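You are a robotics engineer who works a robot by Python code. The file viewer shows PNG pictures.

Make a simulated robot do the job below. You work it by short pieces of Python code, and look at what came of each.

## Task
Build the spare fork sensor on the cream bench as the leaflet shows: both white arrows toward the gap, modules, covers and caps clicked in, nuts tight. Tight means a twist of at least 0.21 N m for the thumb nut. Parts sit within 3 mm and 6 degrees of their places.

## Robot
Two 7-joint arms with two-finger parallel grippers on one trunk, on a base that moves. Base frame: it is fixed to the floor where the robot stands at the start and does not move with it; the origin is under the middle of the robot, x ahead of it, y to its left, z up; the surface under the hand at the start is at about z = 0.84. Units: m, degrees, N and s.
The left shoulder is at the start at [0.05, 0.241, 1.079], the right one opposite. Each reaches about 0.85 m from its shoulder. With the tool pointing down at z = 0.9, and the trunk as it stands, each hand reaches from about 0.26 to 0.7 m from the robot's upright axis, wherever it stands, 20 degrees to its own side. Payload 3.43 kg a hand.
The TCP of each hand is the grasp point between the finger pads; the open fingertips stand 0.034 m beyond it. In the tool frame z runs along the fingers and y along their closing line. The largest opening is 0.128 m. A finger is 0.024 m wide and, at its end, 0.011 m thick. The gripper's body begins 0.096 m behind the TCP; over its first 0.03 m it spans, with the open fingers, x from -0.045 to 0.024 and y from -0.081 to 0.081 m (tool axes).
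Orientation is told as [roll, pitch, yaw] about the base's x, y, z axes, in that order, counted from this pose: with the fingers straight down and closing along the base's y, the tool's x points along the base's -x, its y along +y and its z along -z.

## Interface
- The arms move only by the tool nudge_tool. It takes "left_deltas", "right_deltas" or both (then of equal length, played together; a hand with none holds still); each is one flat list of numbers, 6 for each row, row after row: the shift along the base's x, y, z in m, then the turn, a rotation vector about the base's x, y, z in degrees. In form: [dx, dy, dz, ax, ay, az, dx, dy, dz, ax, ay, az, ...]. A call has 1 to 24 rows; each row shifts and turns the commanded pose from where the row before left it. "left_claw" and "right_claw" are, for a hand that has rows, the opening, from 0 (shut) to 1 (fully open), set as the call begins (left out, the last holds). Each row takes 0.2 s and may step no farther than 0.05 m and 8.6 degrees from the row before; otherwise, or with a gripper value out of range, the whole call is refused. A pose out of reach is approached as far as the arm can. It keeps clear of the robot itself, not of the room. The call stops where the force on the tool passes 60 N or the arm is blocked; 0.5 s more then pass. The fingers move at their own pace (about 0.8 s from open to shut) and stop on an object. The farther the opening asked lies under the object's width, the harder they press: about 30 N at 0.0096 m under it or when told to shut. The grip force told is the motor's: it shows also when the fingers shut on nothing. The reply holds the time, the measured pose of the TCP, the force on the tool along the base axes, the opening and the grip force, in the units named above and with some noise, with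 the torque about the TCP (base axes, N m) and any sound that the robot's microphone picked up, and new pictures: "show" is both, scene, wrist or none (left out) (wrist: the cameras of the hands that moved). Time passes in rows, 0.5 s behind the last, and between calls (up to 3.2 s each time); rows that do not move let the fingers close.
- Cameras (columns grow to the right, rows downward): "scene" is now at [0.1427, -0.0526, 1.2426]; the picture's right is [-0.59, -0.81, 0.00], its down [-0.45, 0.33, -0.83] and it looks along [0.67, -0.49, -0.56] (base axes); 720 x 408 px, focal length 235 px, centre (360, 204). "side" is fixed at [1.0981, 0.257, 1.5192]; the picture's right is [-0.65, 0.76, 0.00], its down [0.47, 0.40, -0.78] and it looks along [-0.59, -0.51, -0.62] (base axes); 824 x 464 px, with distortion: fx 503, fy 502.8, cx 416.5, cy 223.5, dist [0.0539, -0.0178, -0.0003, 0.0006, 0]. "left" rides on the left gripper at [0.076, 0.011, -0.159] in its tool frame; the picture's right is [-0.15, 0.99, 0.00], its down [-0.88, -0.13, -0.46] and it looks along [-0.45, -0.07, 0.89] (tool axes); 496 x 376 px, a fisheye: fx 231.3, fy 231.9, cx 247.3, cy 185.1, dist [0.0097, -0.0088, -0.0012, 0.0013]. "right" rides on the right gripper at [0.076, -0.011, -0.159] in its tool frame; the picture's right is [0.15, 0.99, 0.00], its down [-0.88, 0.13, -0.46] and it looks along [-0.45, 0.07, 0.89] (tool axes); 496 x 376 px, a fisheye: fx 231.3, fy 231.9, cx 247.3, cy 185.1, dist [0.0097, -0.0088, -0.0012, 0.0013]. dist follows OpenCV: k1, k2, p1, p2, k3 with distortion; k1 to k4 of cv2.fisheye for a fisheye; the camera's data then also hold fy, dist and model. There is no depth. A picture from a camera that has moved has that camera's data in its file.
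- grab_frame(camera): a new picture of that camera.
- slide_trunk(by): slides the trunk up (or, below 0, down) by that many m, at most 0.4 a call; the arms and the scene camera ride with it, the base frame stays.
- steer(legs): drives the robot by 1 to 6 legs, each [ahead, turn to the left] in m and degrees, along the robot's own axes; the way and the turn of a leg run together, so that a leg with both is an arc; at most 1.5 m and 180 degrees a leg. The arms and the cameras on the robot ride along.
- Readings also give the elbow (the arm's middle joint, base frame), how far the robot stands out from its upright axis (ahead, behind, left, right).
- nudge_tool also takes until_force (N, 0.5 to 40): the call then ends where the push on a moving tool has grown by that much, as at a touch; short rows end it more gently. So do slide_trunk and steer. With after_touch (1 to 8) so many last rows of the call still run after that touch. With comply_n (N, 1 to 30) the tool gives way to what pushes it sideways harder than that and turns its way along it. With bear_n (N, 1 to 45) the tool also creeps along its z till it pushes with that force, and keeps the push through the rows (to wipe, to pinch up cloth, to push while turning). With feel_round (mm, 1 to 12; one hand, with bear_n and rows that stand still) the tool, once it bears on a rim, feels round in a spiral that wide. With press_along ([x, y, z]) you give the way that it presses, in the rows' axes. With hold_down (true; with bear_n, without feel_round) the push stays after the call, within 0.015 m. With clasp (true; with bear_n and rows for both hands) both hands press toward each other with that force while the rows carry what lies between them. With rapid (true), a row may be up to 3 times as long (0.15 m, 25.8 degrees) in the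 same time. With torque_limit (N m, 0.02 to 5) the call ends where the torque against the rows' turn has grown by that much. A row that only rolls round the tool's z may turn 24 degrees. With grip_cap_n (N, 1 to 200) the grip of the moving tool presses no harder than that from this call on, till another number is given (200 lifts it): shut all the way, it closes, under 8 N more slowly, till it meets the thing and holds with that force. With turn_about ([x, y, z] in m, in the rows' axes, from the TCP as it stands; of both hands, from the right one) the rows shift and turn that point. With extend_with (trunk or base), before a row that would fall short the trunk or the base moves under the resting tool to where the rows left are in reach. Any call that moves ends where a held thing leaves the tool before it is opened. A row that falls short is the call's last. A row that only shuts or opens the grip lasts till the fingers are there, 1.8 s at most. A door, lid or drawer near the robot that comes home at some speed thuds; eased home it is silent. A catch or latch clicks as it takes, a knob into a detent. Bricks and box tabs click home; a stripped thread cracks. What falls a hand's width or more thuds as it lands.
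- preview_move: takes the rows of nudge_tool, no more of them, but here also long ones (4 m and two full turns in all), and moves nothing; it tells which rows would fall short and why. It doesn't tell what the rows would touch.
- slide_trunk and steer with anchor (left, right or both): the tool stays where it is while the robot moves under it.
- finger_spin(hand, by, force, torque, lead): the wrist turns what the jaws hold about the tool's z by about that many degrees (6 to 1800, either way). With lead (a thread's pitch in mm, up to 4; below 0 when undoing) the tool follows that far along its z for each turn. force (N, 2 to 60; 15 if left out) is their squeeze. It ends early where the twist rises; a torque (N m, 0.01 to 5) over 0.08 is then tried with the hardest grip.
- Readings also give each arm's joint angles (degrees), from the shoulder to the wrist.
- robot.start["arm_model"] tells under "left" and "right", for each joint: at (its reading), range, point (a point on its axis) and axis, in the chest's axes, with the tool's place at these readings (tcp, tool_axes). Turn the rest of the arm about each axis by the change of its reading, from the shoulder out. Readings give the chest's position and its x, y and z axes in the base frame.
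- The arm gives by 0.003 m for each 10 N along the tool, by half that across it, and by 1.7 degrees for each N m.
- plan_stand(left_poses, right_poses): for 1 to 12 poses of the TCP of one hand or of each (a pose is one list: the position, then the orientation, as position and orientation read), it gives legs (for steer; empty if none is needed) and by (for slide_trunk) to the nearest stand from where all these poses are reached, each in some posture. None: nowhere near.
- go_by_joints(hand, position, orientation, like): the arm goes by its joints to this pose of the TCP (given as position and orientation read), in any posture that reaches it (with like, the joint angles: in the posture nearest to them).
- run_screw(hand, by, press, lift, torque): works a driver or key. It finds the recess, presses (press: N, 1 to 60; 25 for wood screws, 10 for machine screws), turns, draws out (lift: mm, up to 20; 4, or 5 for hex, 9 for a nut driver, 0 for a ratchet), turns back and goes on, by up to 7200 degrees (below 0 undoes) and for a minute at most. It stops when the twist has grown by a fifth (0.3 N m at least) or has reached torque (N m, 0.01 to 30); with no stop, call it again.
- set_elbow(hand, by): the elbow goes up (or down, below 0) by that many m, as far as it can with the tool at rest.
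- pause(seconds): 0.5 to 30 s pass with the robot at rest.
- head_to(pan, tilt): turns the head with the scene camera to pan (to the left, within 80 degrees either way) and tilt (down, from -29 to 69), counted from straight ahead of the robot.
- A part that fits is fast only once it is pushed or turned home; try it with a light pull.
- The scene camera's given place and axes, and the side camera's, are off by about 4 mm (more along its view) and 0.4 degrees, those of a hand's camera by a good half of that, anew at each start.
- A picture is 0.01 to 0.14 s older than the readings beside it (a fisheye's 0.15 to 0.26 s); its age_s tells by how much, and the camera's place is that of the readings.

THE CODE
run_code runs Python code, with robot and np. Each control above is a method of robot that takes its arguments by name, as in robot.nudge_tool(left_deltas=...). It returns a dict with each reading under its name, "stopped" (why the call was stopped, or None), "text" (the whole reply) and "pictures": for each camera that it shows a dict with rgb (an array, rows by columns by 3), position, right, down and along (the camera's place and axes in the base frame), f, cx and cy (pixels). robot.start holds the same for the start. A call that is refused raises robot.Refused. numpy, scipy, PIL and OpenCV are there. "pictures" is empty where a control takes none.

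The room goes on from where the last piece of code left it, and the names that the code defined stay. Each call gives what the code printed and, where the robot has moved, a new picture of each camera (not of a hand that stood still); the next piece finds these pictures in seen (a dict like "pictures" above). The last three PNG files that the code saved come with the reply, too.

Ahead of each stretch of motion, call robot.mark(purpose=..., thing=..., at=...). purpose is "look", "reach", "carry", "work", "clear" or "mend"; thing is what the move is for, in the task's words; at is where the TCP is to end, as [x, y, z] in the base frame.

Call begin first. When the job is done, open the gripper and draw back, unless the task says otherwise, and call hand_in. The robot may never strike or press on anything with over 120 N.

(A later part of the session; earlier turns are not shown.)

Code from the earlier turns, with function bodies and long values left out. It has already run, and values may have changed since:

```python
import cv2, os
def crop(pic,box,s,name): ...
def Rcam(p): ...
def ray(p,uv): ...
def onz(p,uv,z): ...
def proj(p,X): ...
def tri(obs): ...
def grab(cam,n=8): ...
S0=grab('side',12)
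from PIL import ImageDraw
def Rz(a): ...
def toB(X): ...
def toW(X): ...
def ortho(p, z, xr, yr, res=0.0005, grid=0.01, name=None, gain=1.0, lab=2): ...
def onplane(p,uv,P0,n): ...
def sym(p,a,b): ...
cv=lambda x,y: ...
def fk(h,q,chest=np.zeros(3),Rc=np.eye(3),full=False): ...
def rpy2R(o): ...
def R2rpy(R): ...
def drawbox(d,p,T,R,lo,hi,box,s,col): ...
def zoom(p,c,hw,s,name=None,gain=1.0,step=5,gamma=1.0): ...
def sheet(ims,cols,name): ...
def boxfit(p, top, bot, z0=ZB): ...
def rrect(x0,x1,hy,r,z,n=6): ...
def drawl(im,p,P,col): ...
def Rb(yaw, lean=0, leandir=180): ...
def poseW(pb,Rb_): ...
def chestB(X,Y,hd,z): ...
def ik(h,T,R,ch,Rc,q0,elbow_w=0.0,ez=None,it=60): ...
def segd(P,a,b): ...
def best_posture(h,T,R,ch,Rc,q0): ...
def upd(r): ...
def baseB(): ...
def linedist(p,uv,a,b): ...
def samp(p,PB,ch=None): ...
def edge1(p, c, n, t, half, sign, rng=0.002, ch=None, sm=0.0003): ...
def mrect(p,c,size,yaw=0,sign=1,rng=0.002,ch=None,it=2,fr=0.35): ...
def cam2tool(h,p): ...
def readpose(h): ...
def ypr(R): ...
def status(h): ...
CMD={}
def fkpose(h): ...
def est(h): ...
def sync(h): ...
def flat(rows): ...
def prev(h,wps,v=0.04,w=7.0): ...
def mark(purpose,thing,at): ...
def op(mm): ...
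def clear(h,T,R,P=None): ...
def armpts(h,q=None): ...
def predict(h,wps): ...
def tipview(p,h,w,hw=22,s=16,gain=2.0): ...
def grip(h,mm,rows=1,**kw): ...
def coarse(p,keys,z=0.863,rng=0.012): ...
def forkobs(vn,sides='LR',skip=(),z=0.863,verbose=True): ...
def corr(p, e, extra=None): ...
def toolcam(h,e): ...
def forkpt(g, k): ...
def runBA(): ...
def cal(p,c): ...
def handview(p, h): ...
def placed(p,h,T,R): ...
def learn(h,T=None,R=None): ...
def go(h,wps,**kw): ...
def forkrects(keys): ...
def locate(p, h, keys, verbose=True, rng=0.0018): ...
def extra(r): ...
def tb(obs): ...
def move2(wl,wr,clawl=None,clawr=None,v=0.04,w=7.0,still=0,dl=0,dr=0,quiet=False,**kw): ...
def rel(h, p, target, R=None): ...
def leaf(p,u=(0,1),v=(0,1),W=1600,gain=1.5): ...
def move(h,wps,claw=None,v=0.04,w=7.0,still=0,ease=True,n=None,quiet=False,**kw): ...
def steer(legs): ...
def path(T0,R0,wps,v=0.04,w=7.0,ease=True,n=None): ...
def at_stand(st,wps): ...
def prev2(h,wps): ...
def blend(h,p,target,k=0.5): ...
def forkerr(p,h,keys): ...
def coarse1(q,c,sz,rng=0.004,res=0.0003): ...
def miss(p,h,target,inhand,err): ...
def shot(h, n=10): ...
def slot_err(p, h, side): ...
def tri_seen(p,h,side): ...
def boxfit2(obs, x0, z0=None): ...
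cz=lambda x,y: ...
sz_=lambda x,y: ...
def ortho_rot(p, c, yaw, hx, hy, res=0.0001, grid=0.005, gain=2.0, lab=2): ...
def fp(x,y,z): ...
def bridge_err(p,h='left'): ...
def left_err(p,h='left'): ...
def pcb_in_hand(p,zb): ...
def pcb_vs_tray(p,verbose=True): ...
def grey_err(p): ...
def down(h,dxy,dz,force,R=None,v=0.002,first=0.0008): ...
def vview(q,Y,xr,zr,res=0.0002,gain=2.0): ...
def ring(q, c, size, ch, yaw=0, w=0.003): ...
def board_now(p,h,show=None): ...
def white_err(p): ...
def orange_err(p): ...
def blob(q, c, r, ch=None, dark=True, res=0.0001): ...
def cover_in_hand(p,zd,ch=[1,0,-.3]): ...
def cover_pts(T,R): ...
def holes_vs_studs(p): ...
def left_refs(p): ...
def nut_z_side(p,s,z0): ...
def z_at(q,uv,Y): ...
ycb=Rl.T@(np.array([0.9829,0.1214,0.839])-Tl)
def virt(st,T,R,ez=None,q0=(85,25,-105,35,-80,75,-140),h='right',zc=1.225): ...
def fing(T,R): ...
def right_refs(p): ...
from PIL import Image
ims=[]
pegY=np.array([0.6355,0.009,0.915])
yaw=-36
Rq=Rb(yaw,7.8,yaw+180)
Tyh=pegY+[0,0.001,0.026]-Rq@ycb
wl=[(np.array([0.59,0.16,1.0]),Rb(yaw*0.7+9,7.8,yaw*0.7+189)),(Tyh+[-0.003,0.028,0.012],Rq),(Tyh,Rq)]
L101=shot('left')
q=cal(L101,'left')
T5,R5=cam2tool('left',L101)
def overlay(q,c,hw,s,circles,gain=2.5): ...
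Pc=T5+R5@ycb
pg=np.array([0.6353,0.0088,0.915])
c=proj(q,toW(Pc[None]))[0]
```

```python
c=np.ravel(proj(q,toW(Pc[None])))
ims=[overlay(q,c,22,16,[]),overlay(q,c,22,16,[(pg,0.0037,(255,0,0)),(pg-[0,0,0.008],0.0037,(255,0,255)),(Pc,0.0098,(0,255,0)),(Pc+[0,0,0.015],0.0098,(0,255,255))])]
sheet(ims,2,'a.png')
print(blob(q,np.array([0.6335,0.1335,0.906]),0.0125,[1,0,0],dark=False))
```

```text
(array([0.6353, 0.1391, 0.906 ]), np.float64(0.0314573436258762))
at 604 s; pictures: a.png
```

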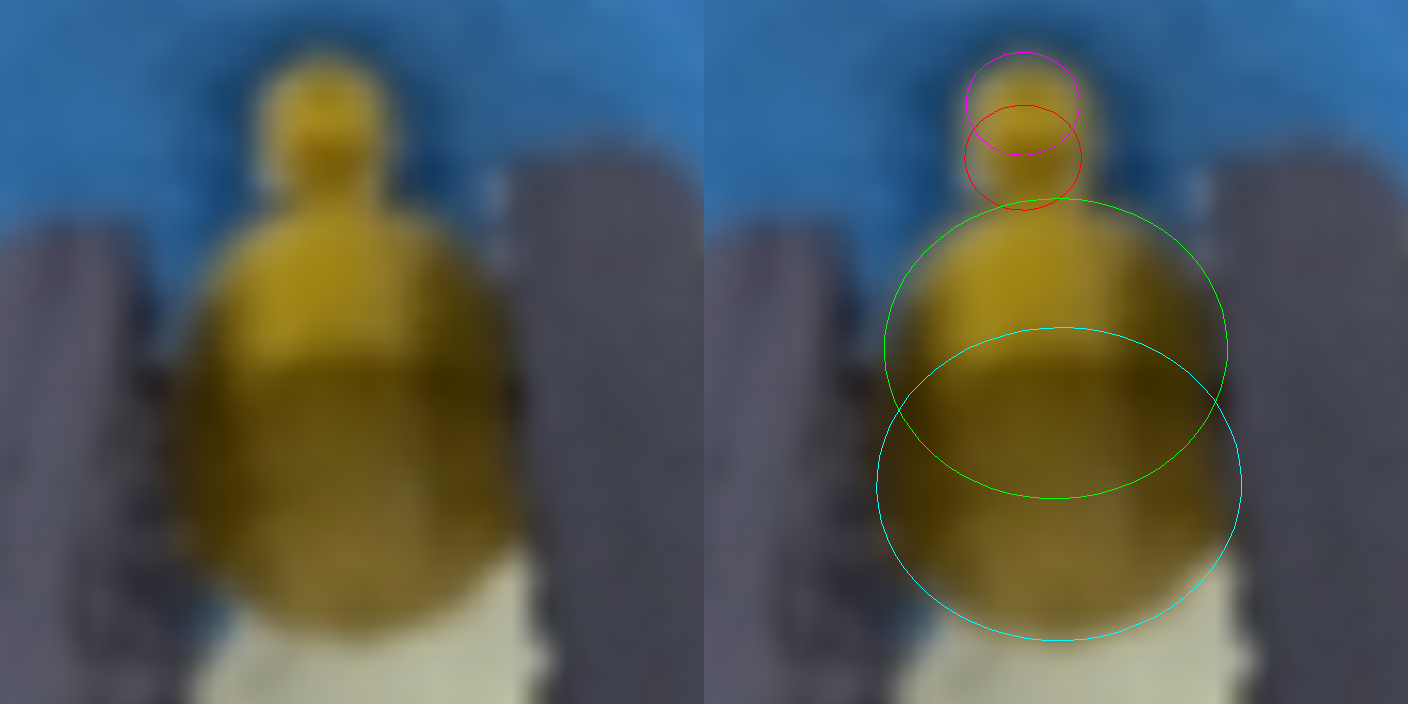

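```python
pegY=np.array([0.6355,0.0091,0.915])
nref=blob(q,np.array([0.635,0.138,0.909]),0.015,[1,0,0],dark=False); print(nref)
d=pegY+[0,0,0.003]-Pc
Tn=T5+d+0.5*(CMD['left'][0]-T5)*[1,1,0]; print(Tn)
r=move('left',[(Tn+[0,0,0.008],Rq),(Tn,Rq)],v=0.01,still=3)
L102=shot('left'); q6=cal(L102,'left')
b=blob(q6,np.array([0.635,0.138,0.909]),0.015,[1,0,0],dark=False); print(b)
T6,R6=cam2tool('left',L102); P=T6+R6@ycb; print('cap bottom now',P,'to go',(pegY+b[0]-nref[0]-P)*1e3,'by pose',(pegY-P)*1e3)
sheet([ortho(x,0.908,(0.61,0.66),(-0.06,-0.01),res=0.0001,grid=0.005,gain=2.2) for x in (q,q6)]+[ortho(x,0.909,(0.61,0.66),(0.112,0.162),res=0.0001,grid=0.005,gain=1.8) for x in (q,q6)],2,'a.png')
```

```text
(array([0.6361, 0.1771, 0.909 ]), np.float64(0.029527941621592765))
[0.6315 0.0115 0.9553]
cmd [631.5  11.5 955.3] [ -0.   -7.8 -36. ] rows 7
left read [632.2   9.9 956.8] [ -0.1  -7.7 -35.8] cam [632.   11.4 957.3] [ -0.04  -7.73 -35.78] w 18.9 grip 30.3 F [-0.  -0.7  0.1] M [ 0.02  0.01 -0.01] q [75.9, -15.4, -84.3, 81.2, -108.6, 90.2, -151.5] elb [0.457 0.29  1.158]
(array([0.6371, 0.183 , 0.909 ]), np.float64(0.02692936494114396))
cap bottom now [0.6357 0.008  0.9197] to go [ 0.7716  7.018  -4.7167] by pose [-0.2229  1.117  -4.7167]
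at 605 s; pictures: scene, left, side, a.png
```

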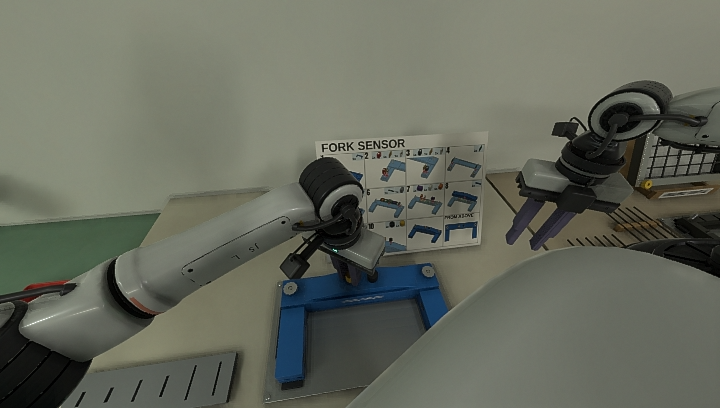

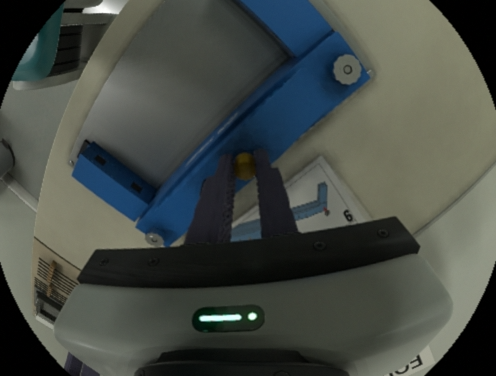

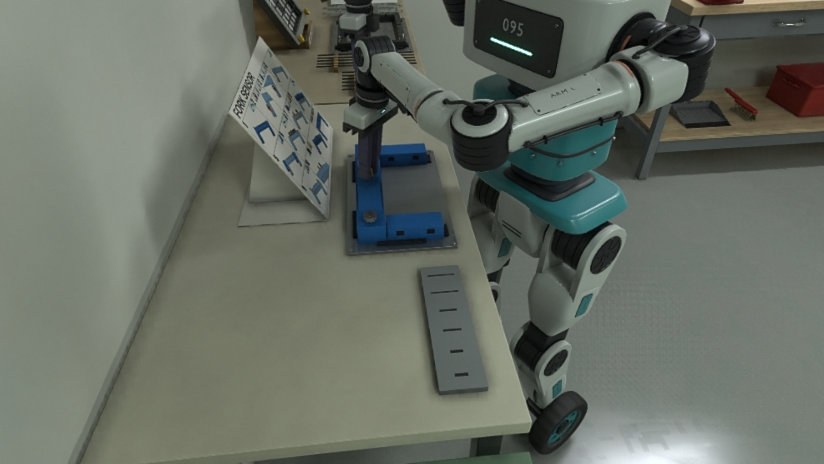

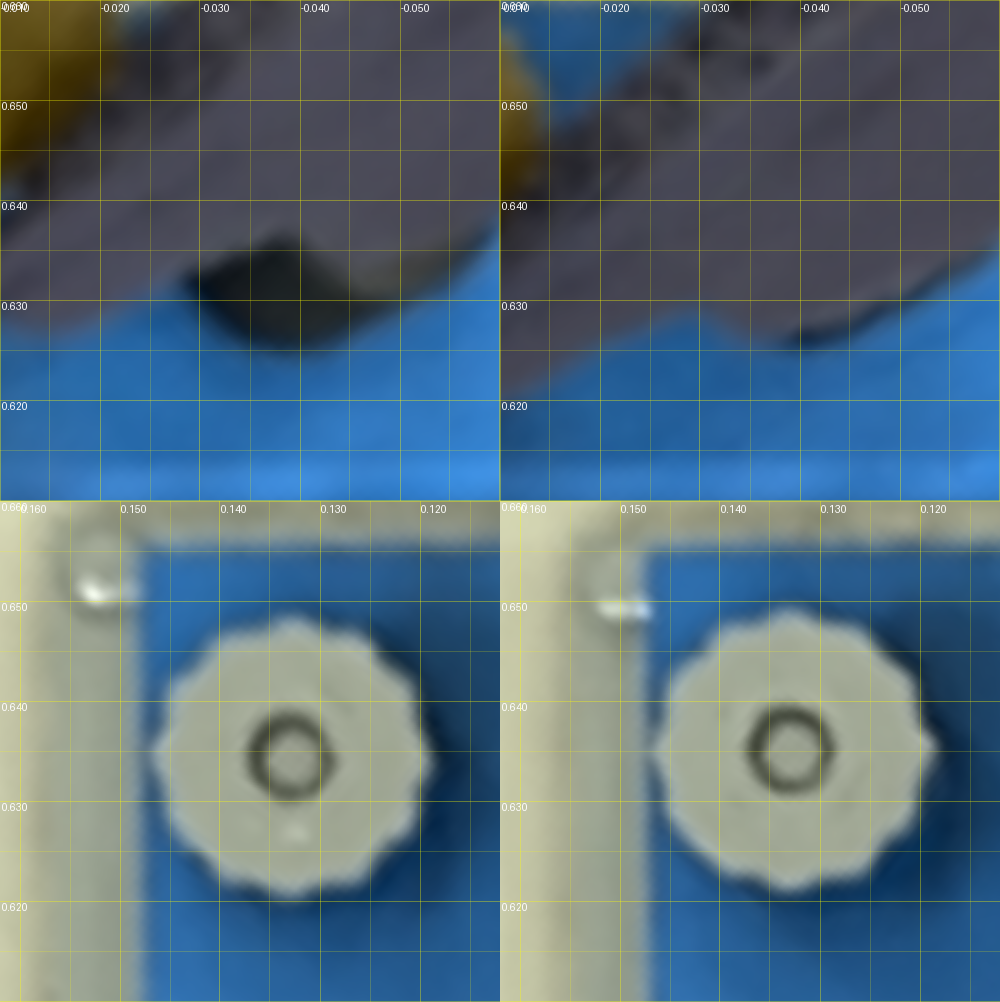

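```python
mark('work','yellow cap',pegY+[0,0,-0.008]-Rq@ycb)
r=down('left',np.array([0.0001,0.001]),0.017,9,first=0.0012)
T,R=est('left'); print('cap bottom',T+R@ycb, CMD['left'][0])
```

```text
['heard: snap', "stopped in row 9 (left hand): the force on the tool changed by as much as was asked; the commanded pose now lies on the row's line, as far along as the tool got"]
cmd [631.9  11.5 945.3] [ -0.14  -7.77 -35.78] rows 9
left read [631.8  11.2 945. ] [ -0.1  -7.7 -35.8] cam [632.   11.9 945.7] [ -0.17  -7.83 -35.76] w 18.9 grip 29.9 F [-0.3 -1.5 -1.8] M [ 0.01 -0.04 -0.03] q [75.1, -15.1, -85.4, 81.0, -109.2, 89.1, -151.7] elb [0.459 0.29  1.152]
cap bottom [0.6355 0.0089 0.908 ] [0.6316 0.0125 0.9453]
at 607 s; pictures: scene, left, side
```

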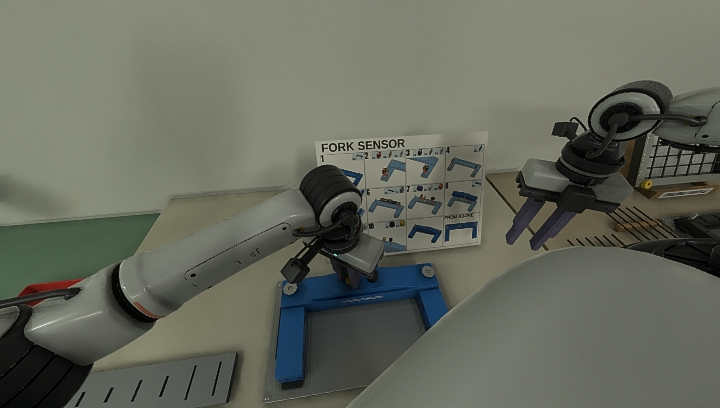

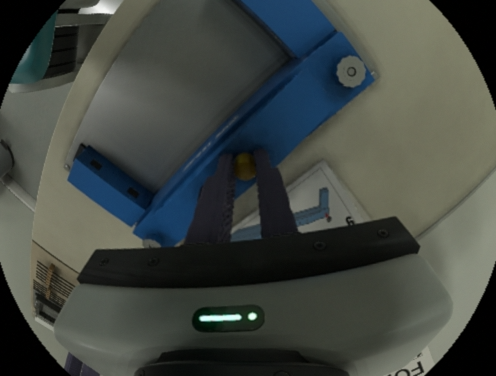

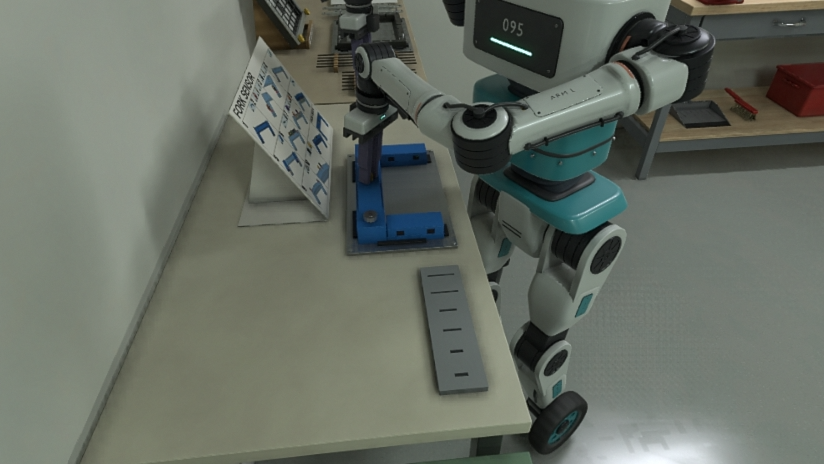

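```python
r=upd(robot.pause(seconds=0.6)); print(r['left_wrist_force'],extra(r)); status('left')
```

```text
[-1.2, -0.6, -2.8] []
left read [631.8  11.2 945. ] [ -0.1  -7.7 -35.8] cam [632.   11.9 945.7] [ -0.18  -7.83 -35.75] w 18.9 grip 29.8 F [-0.5 -1.3 -2.8] M [-0.04 -0.03 -0.02] q [75.1, -15.1, -85.4, 81.0, -109.2, 89.1, -151.7] elb [0.459 0.292 1.156]
at 608 s; pictures: scene, side
```

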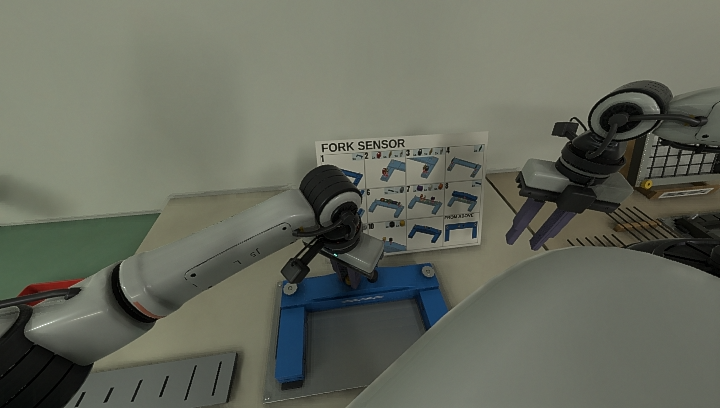

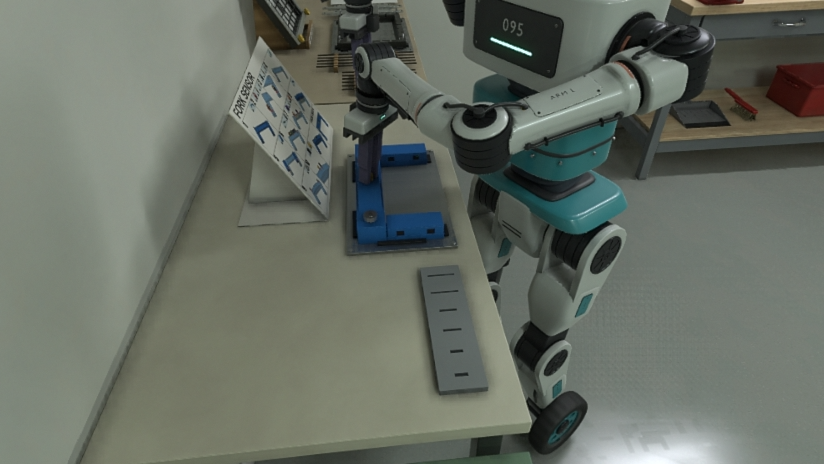

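```python
Pl=np.array([0.57,0.27,1.02])
T0=CMD['left'][0].copy()
wl=[(T0+[-0.004,0.003,0.042],Rq),(np.array([0.61,0.11,1.012]),Rb(-20,6,160)),(Pl,Rb(0,5,180))]
prev('left',wl)
mark('clear','yellow cap',Pl)
r=move('left',[(T0+[0,-0.0002,-0.0013],Rq)],claw=op(30),v=0.001,ease=False,still=2)
if not r['stopped'] and not extra(r) and r['left_width']>0.027:
    r=move('left',wl,v=0.035,still=1)
    SF=grab('side',10); CF=grab('scene',10); LF=shot('left'); RF=shot('right')
    zoom(CF,(360,315),100,5,name='a.png',gain=1.6,step=20)
    zoom(SF,(395,195),70,7,name='b.png',gain=1.4,step=20)
```

```text
every row is in reach
cmd [631.6  12.3 944. ] [ -0.   -7.8 -36. ] rows 4
left read [633.1  12.3 944.3] [ -0.1  -7.7 -35.8] cam [632.1  11.8 946.5] [ -0.15  -7.84 -35.77] w 29.5 grip 0.1 F [-0.6 -0.3 -0.3] M [ 0.    0.03 -0.01] q [75.1, -15.0, -85.4, 81.0, -109.2, 89.1, -151.8] elb [0.462 0.289 1.155]
cmd [ 570.  270. 1020.] [-0. -5. -0.] rows 11
left read [ 571.   270.4 1023.9] [ 0.3 -4.8 -0.2] cam [ 570.7  269.4 1023.7] [ 0.16 -4.99 -0.16] w 29.5 grip 0.1 F [ 0.1 -0.1 -0.4] M [0.   0.01 0.  ] q [81.7, 26.3, -75.3, 108.3, -97.7, 99.7, -130.7] elb [0.349 0.48  1.192]
at 612 s; pictures: scene, left, side, a.png, b.png
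```

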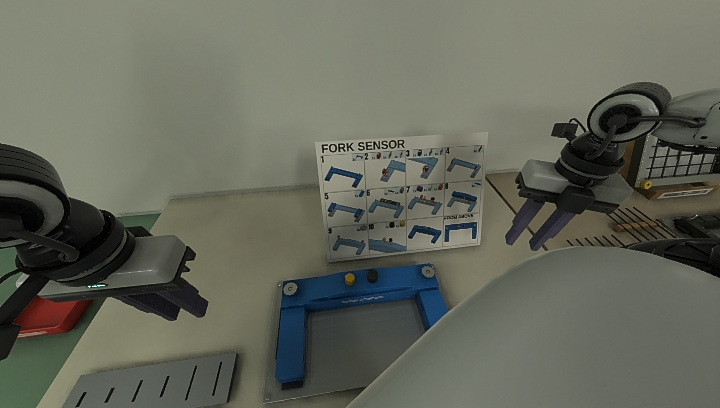

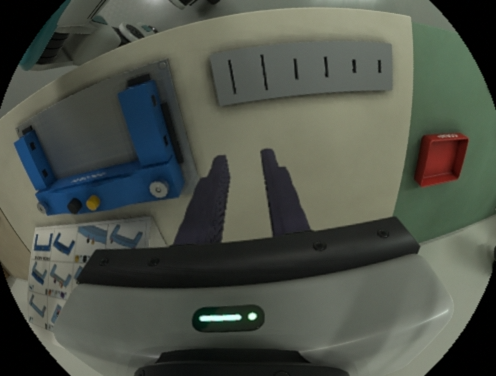

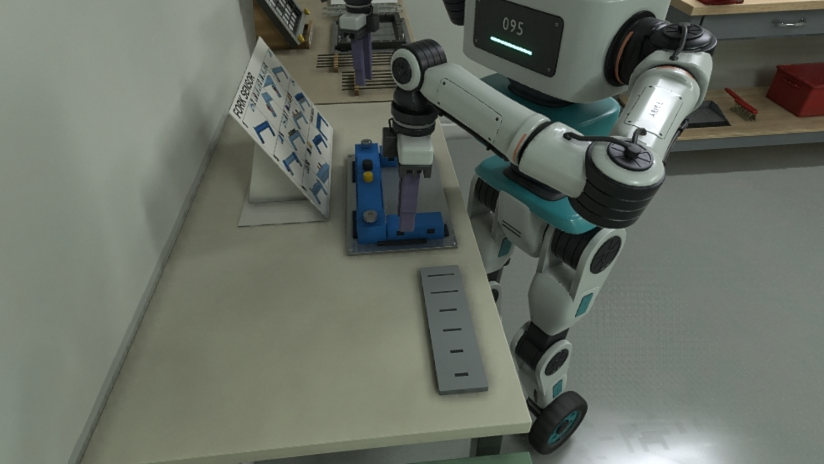

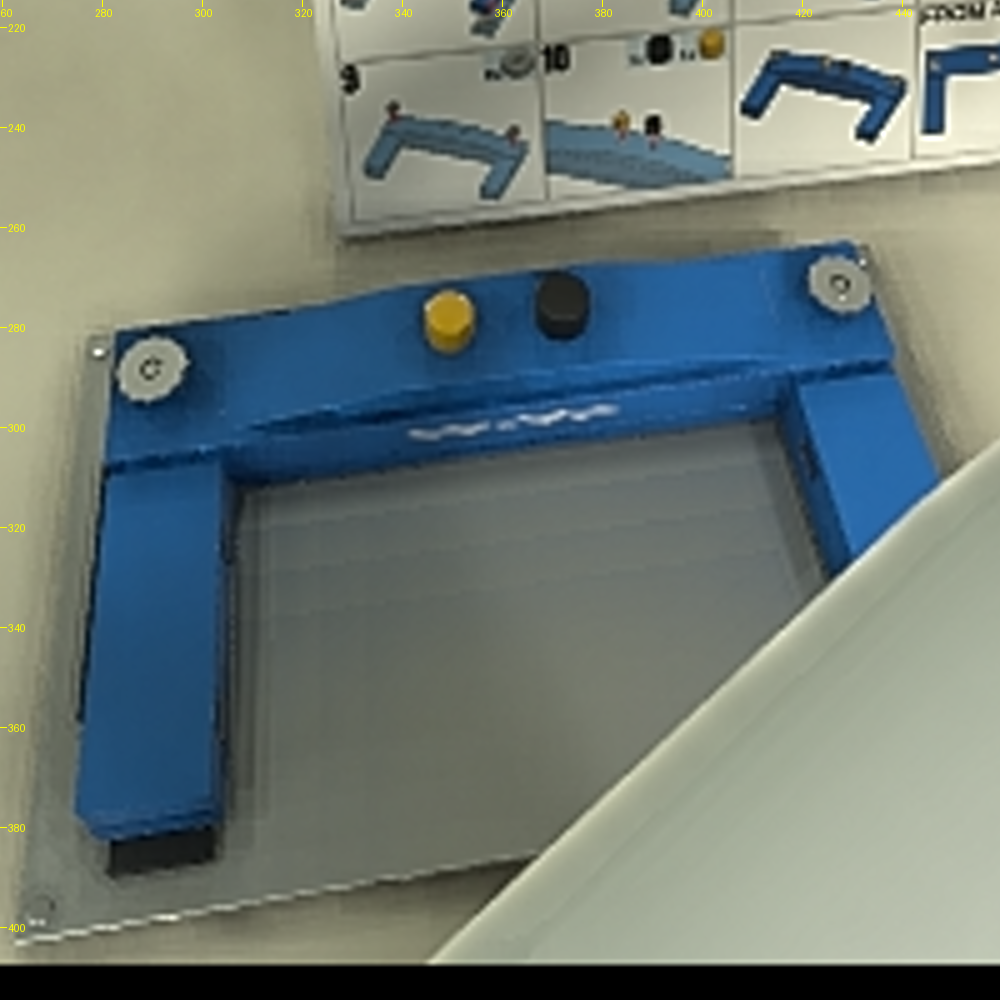

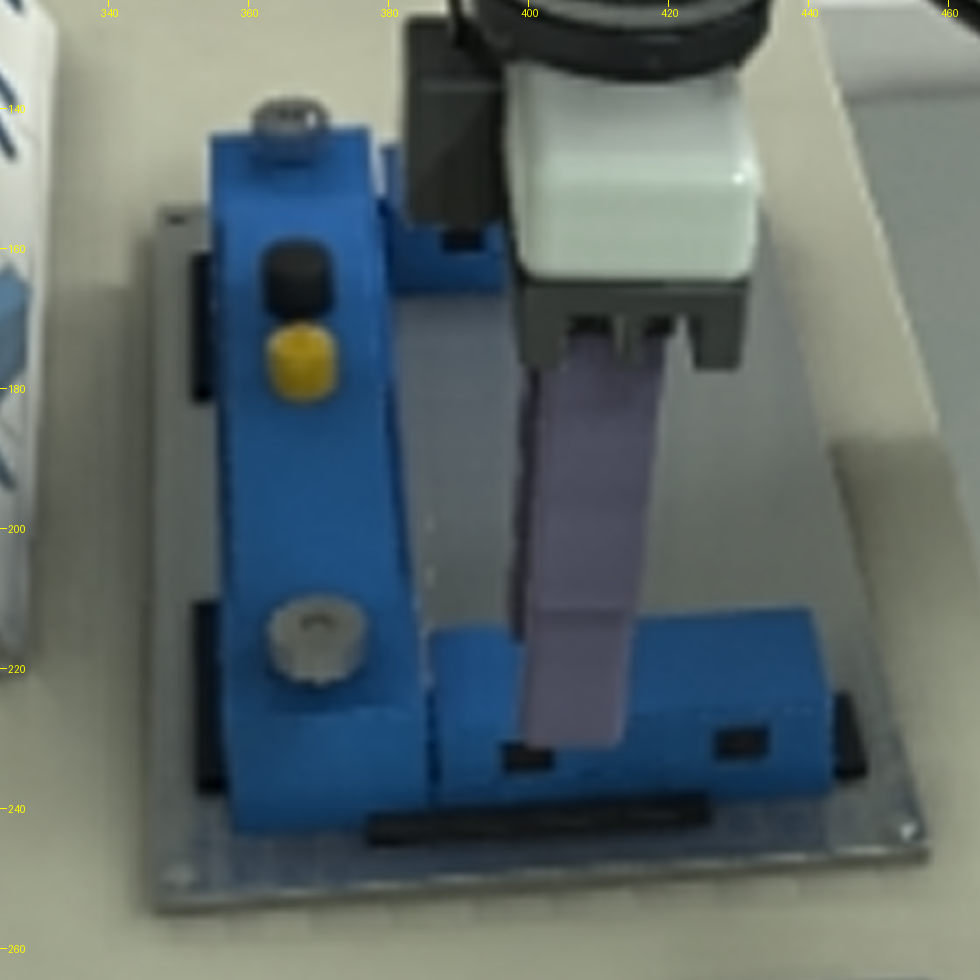

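```python
a=Image.fromarray(S0['rgb']); b=Image.fromarray(SF['rgb'])
sheet([a,b],1,'a.png')
sheet([ortho(cal(LF,'left'),0.906,(0.60,0.68),(-0.20,0.17),res=0.0003,grid=0.01,gain=1.8),ortho(cal(RF,'right'),0.906,(0.60,0.68),(-0.20,0.17),res=0.0003,grid=0.01,gain=1.8)],1,'b.png')
```

```text
at 612 s; pictures: a.png, b.png
```

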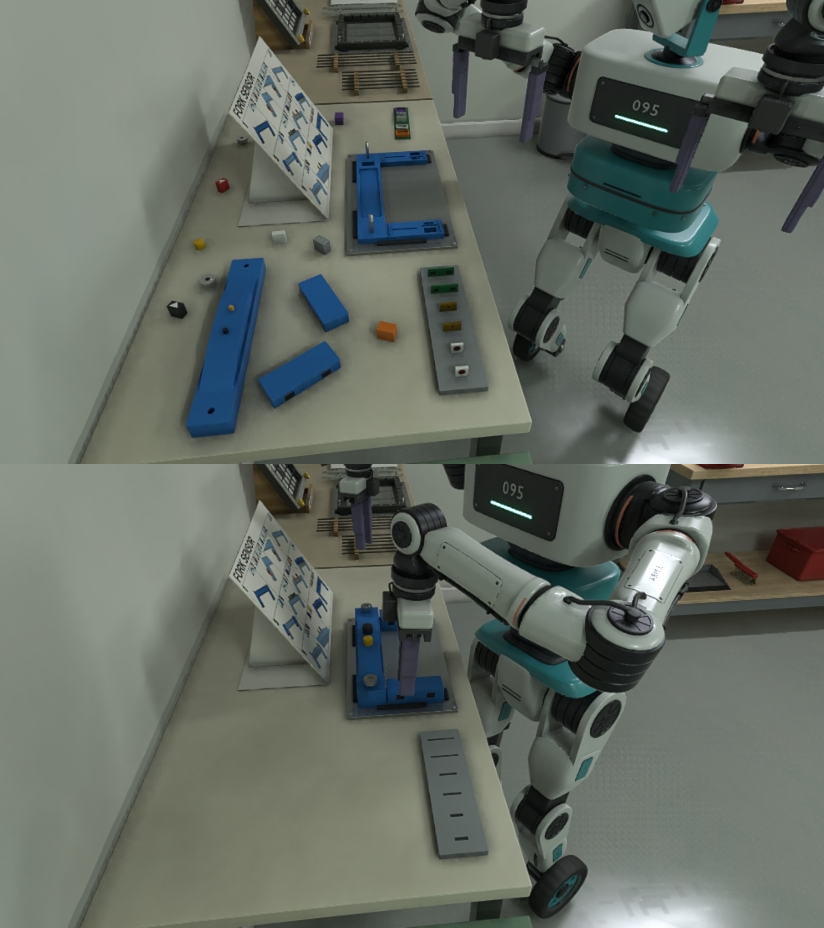

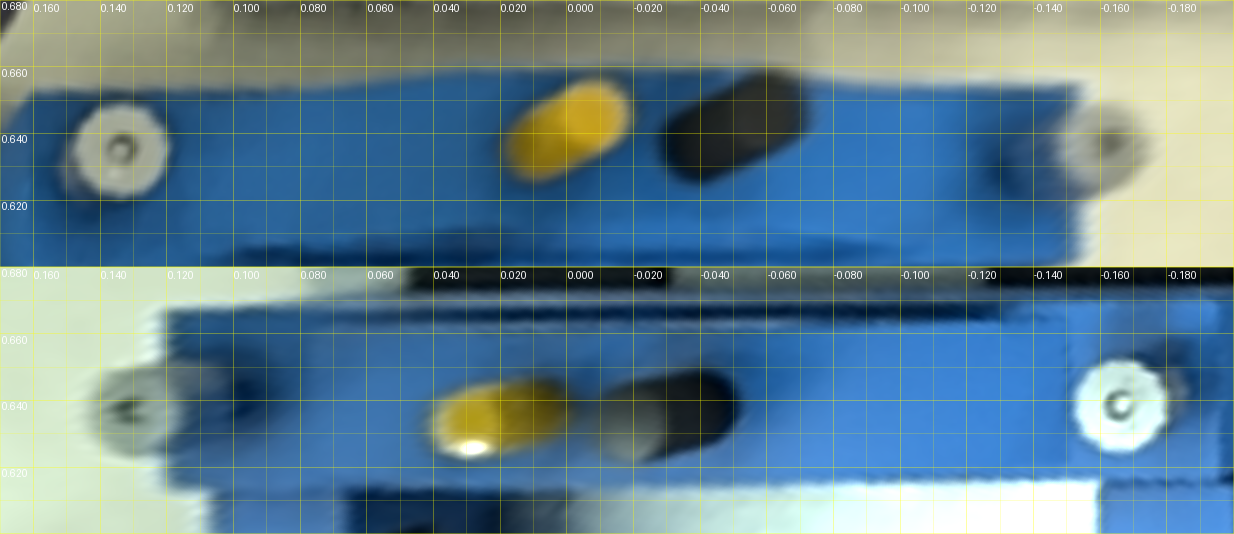

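Request:
hand_in()

```text
Handed in.
```

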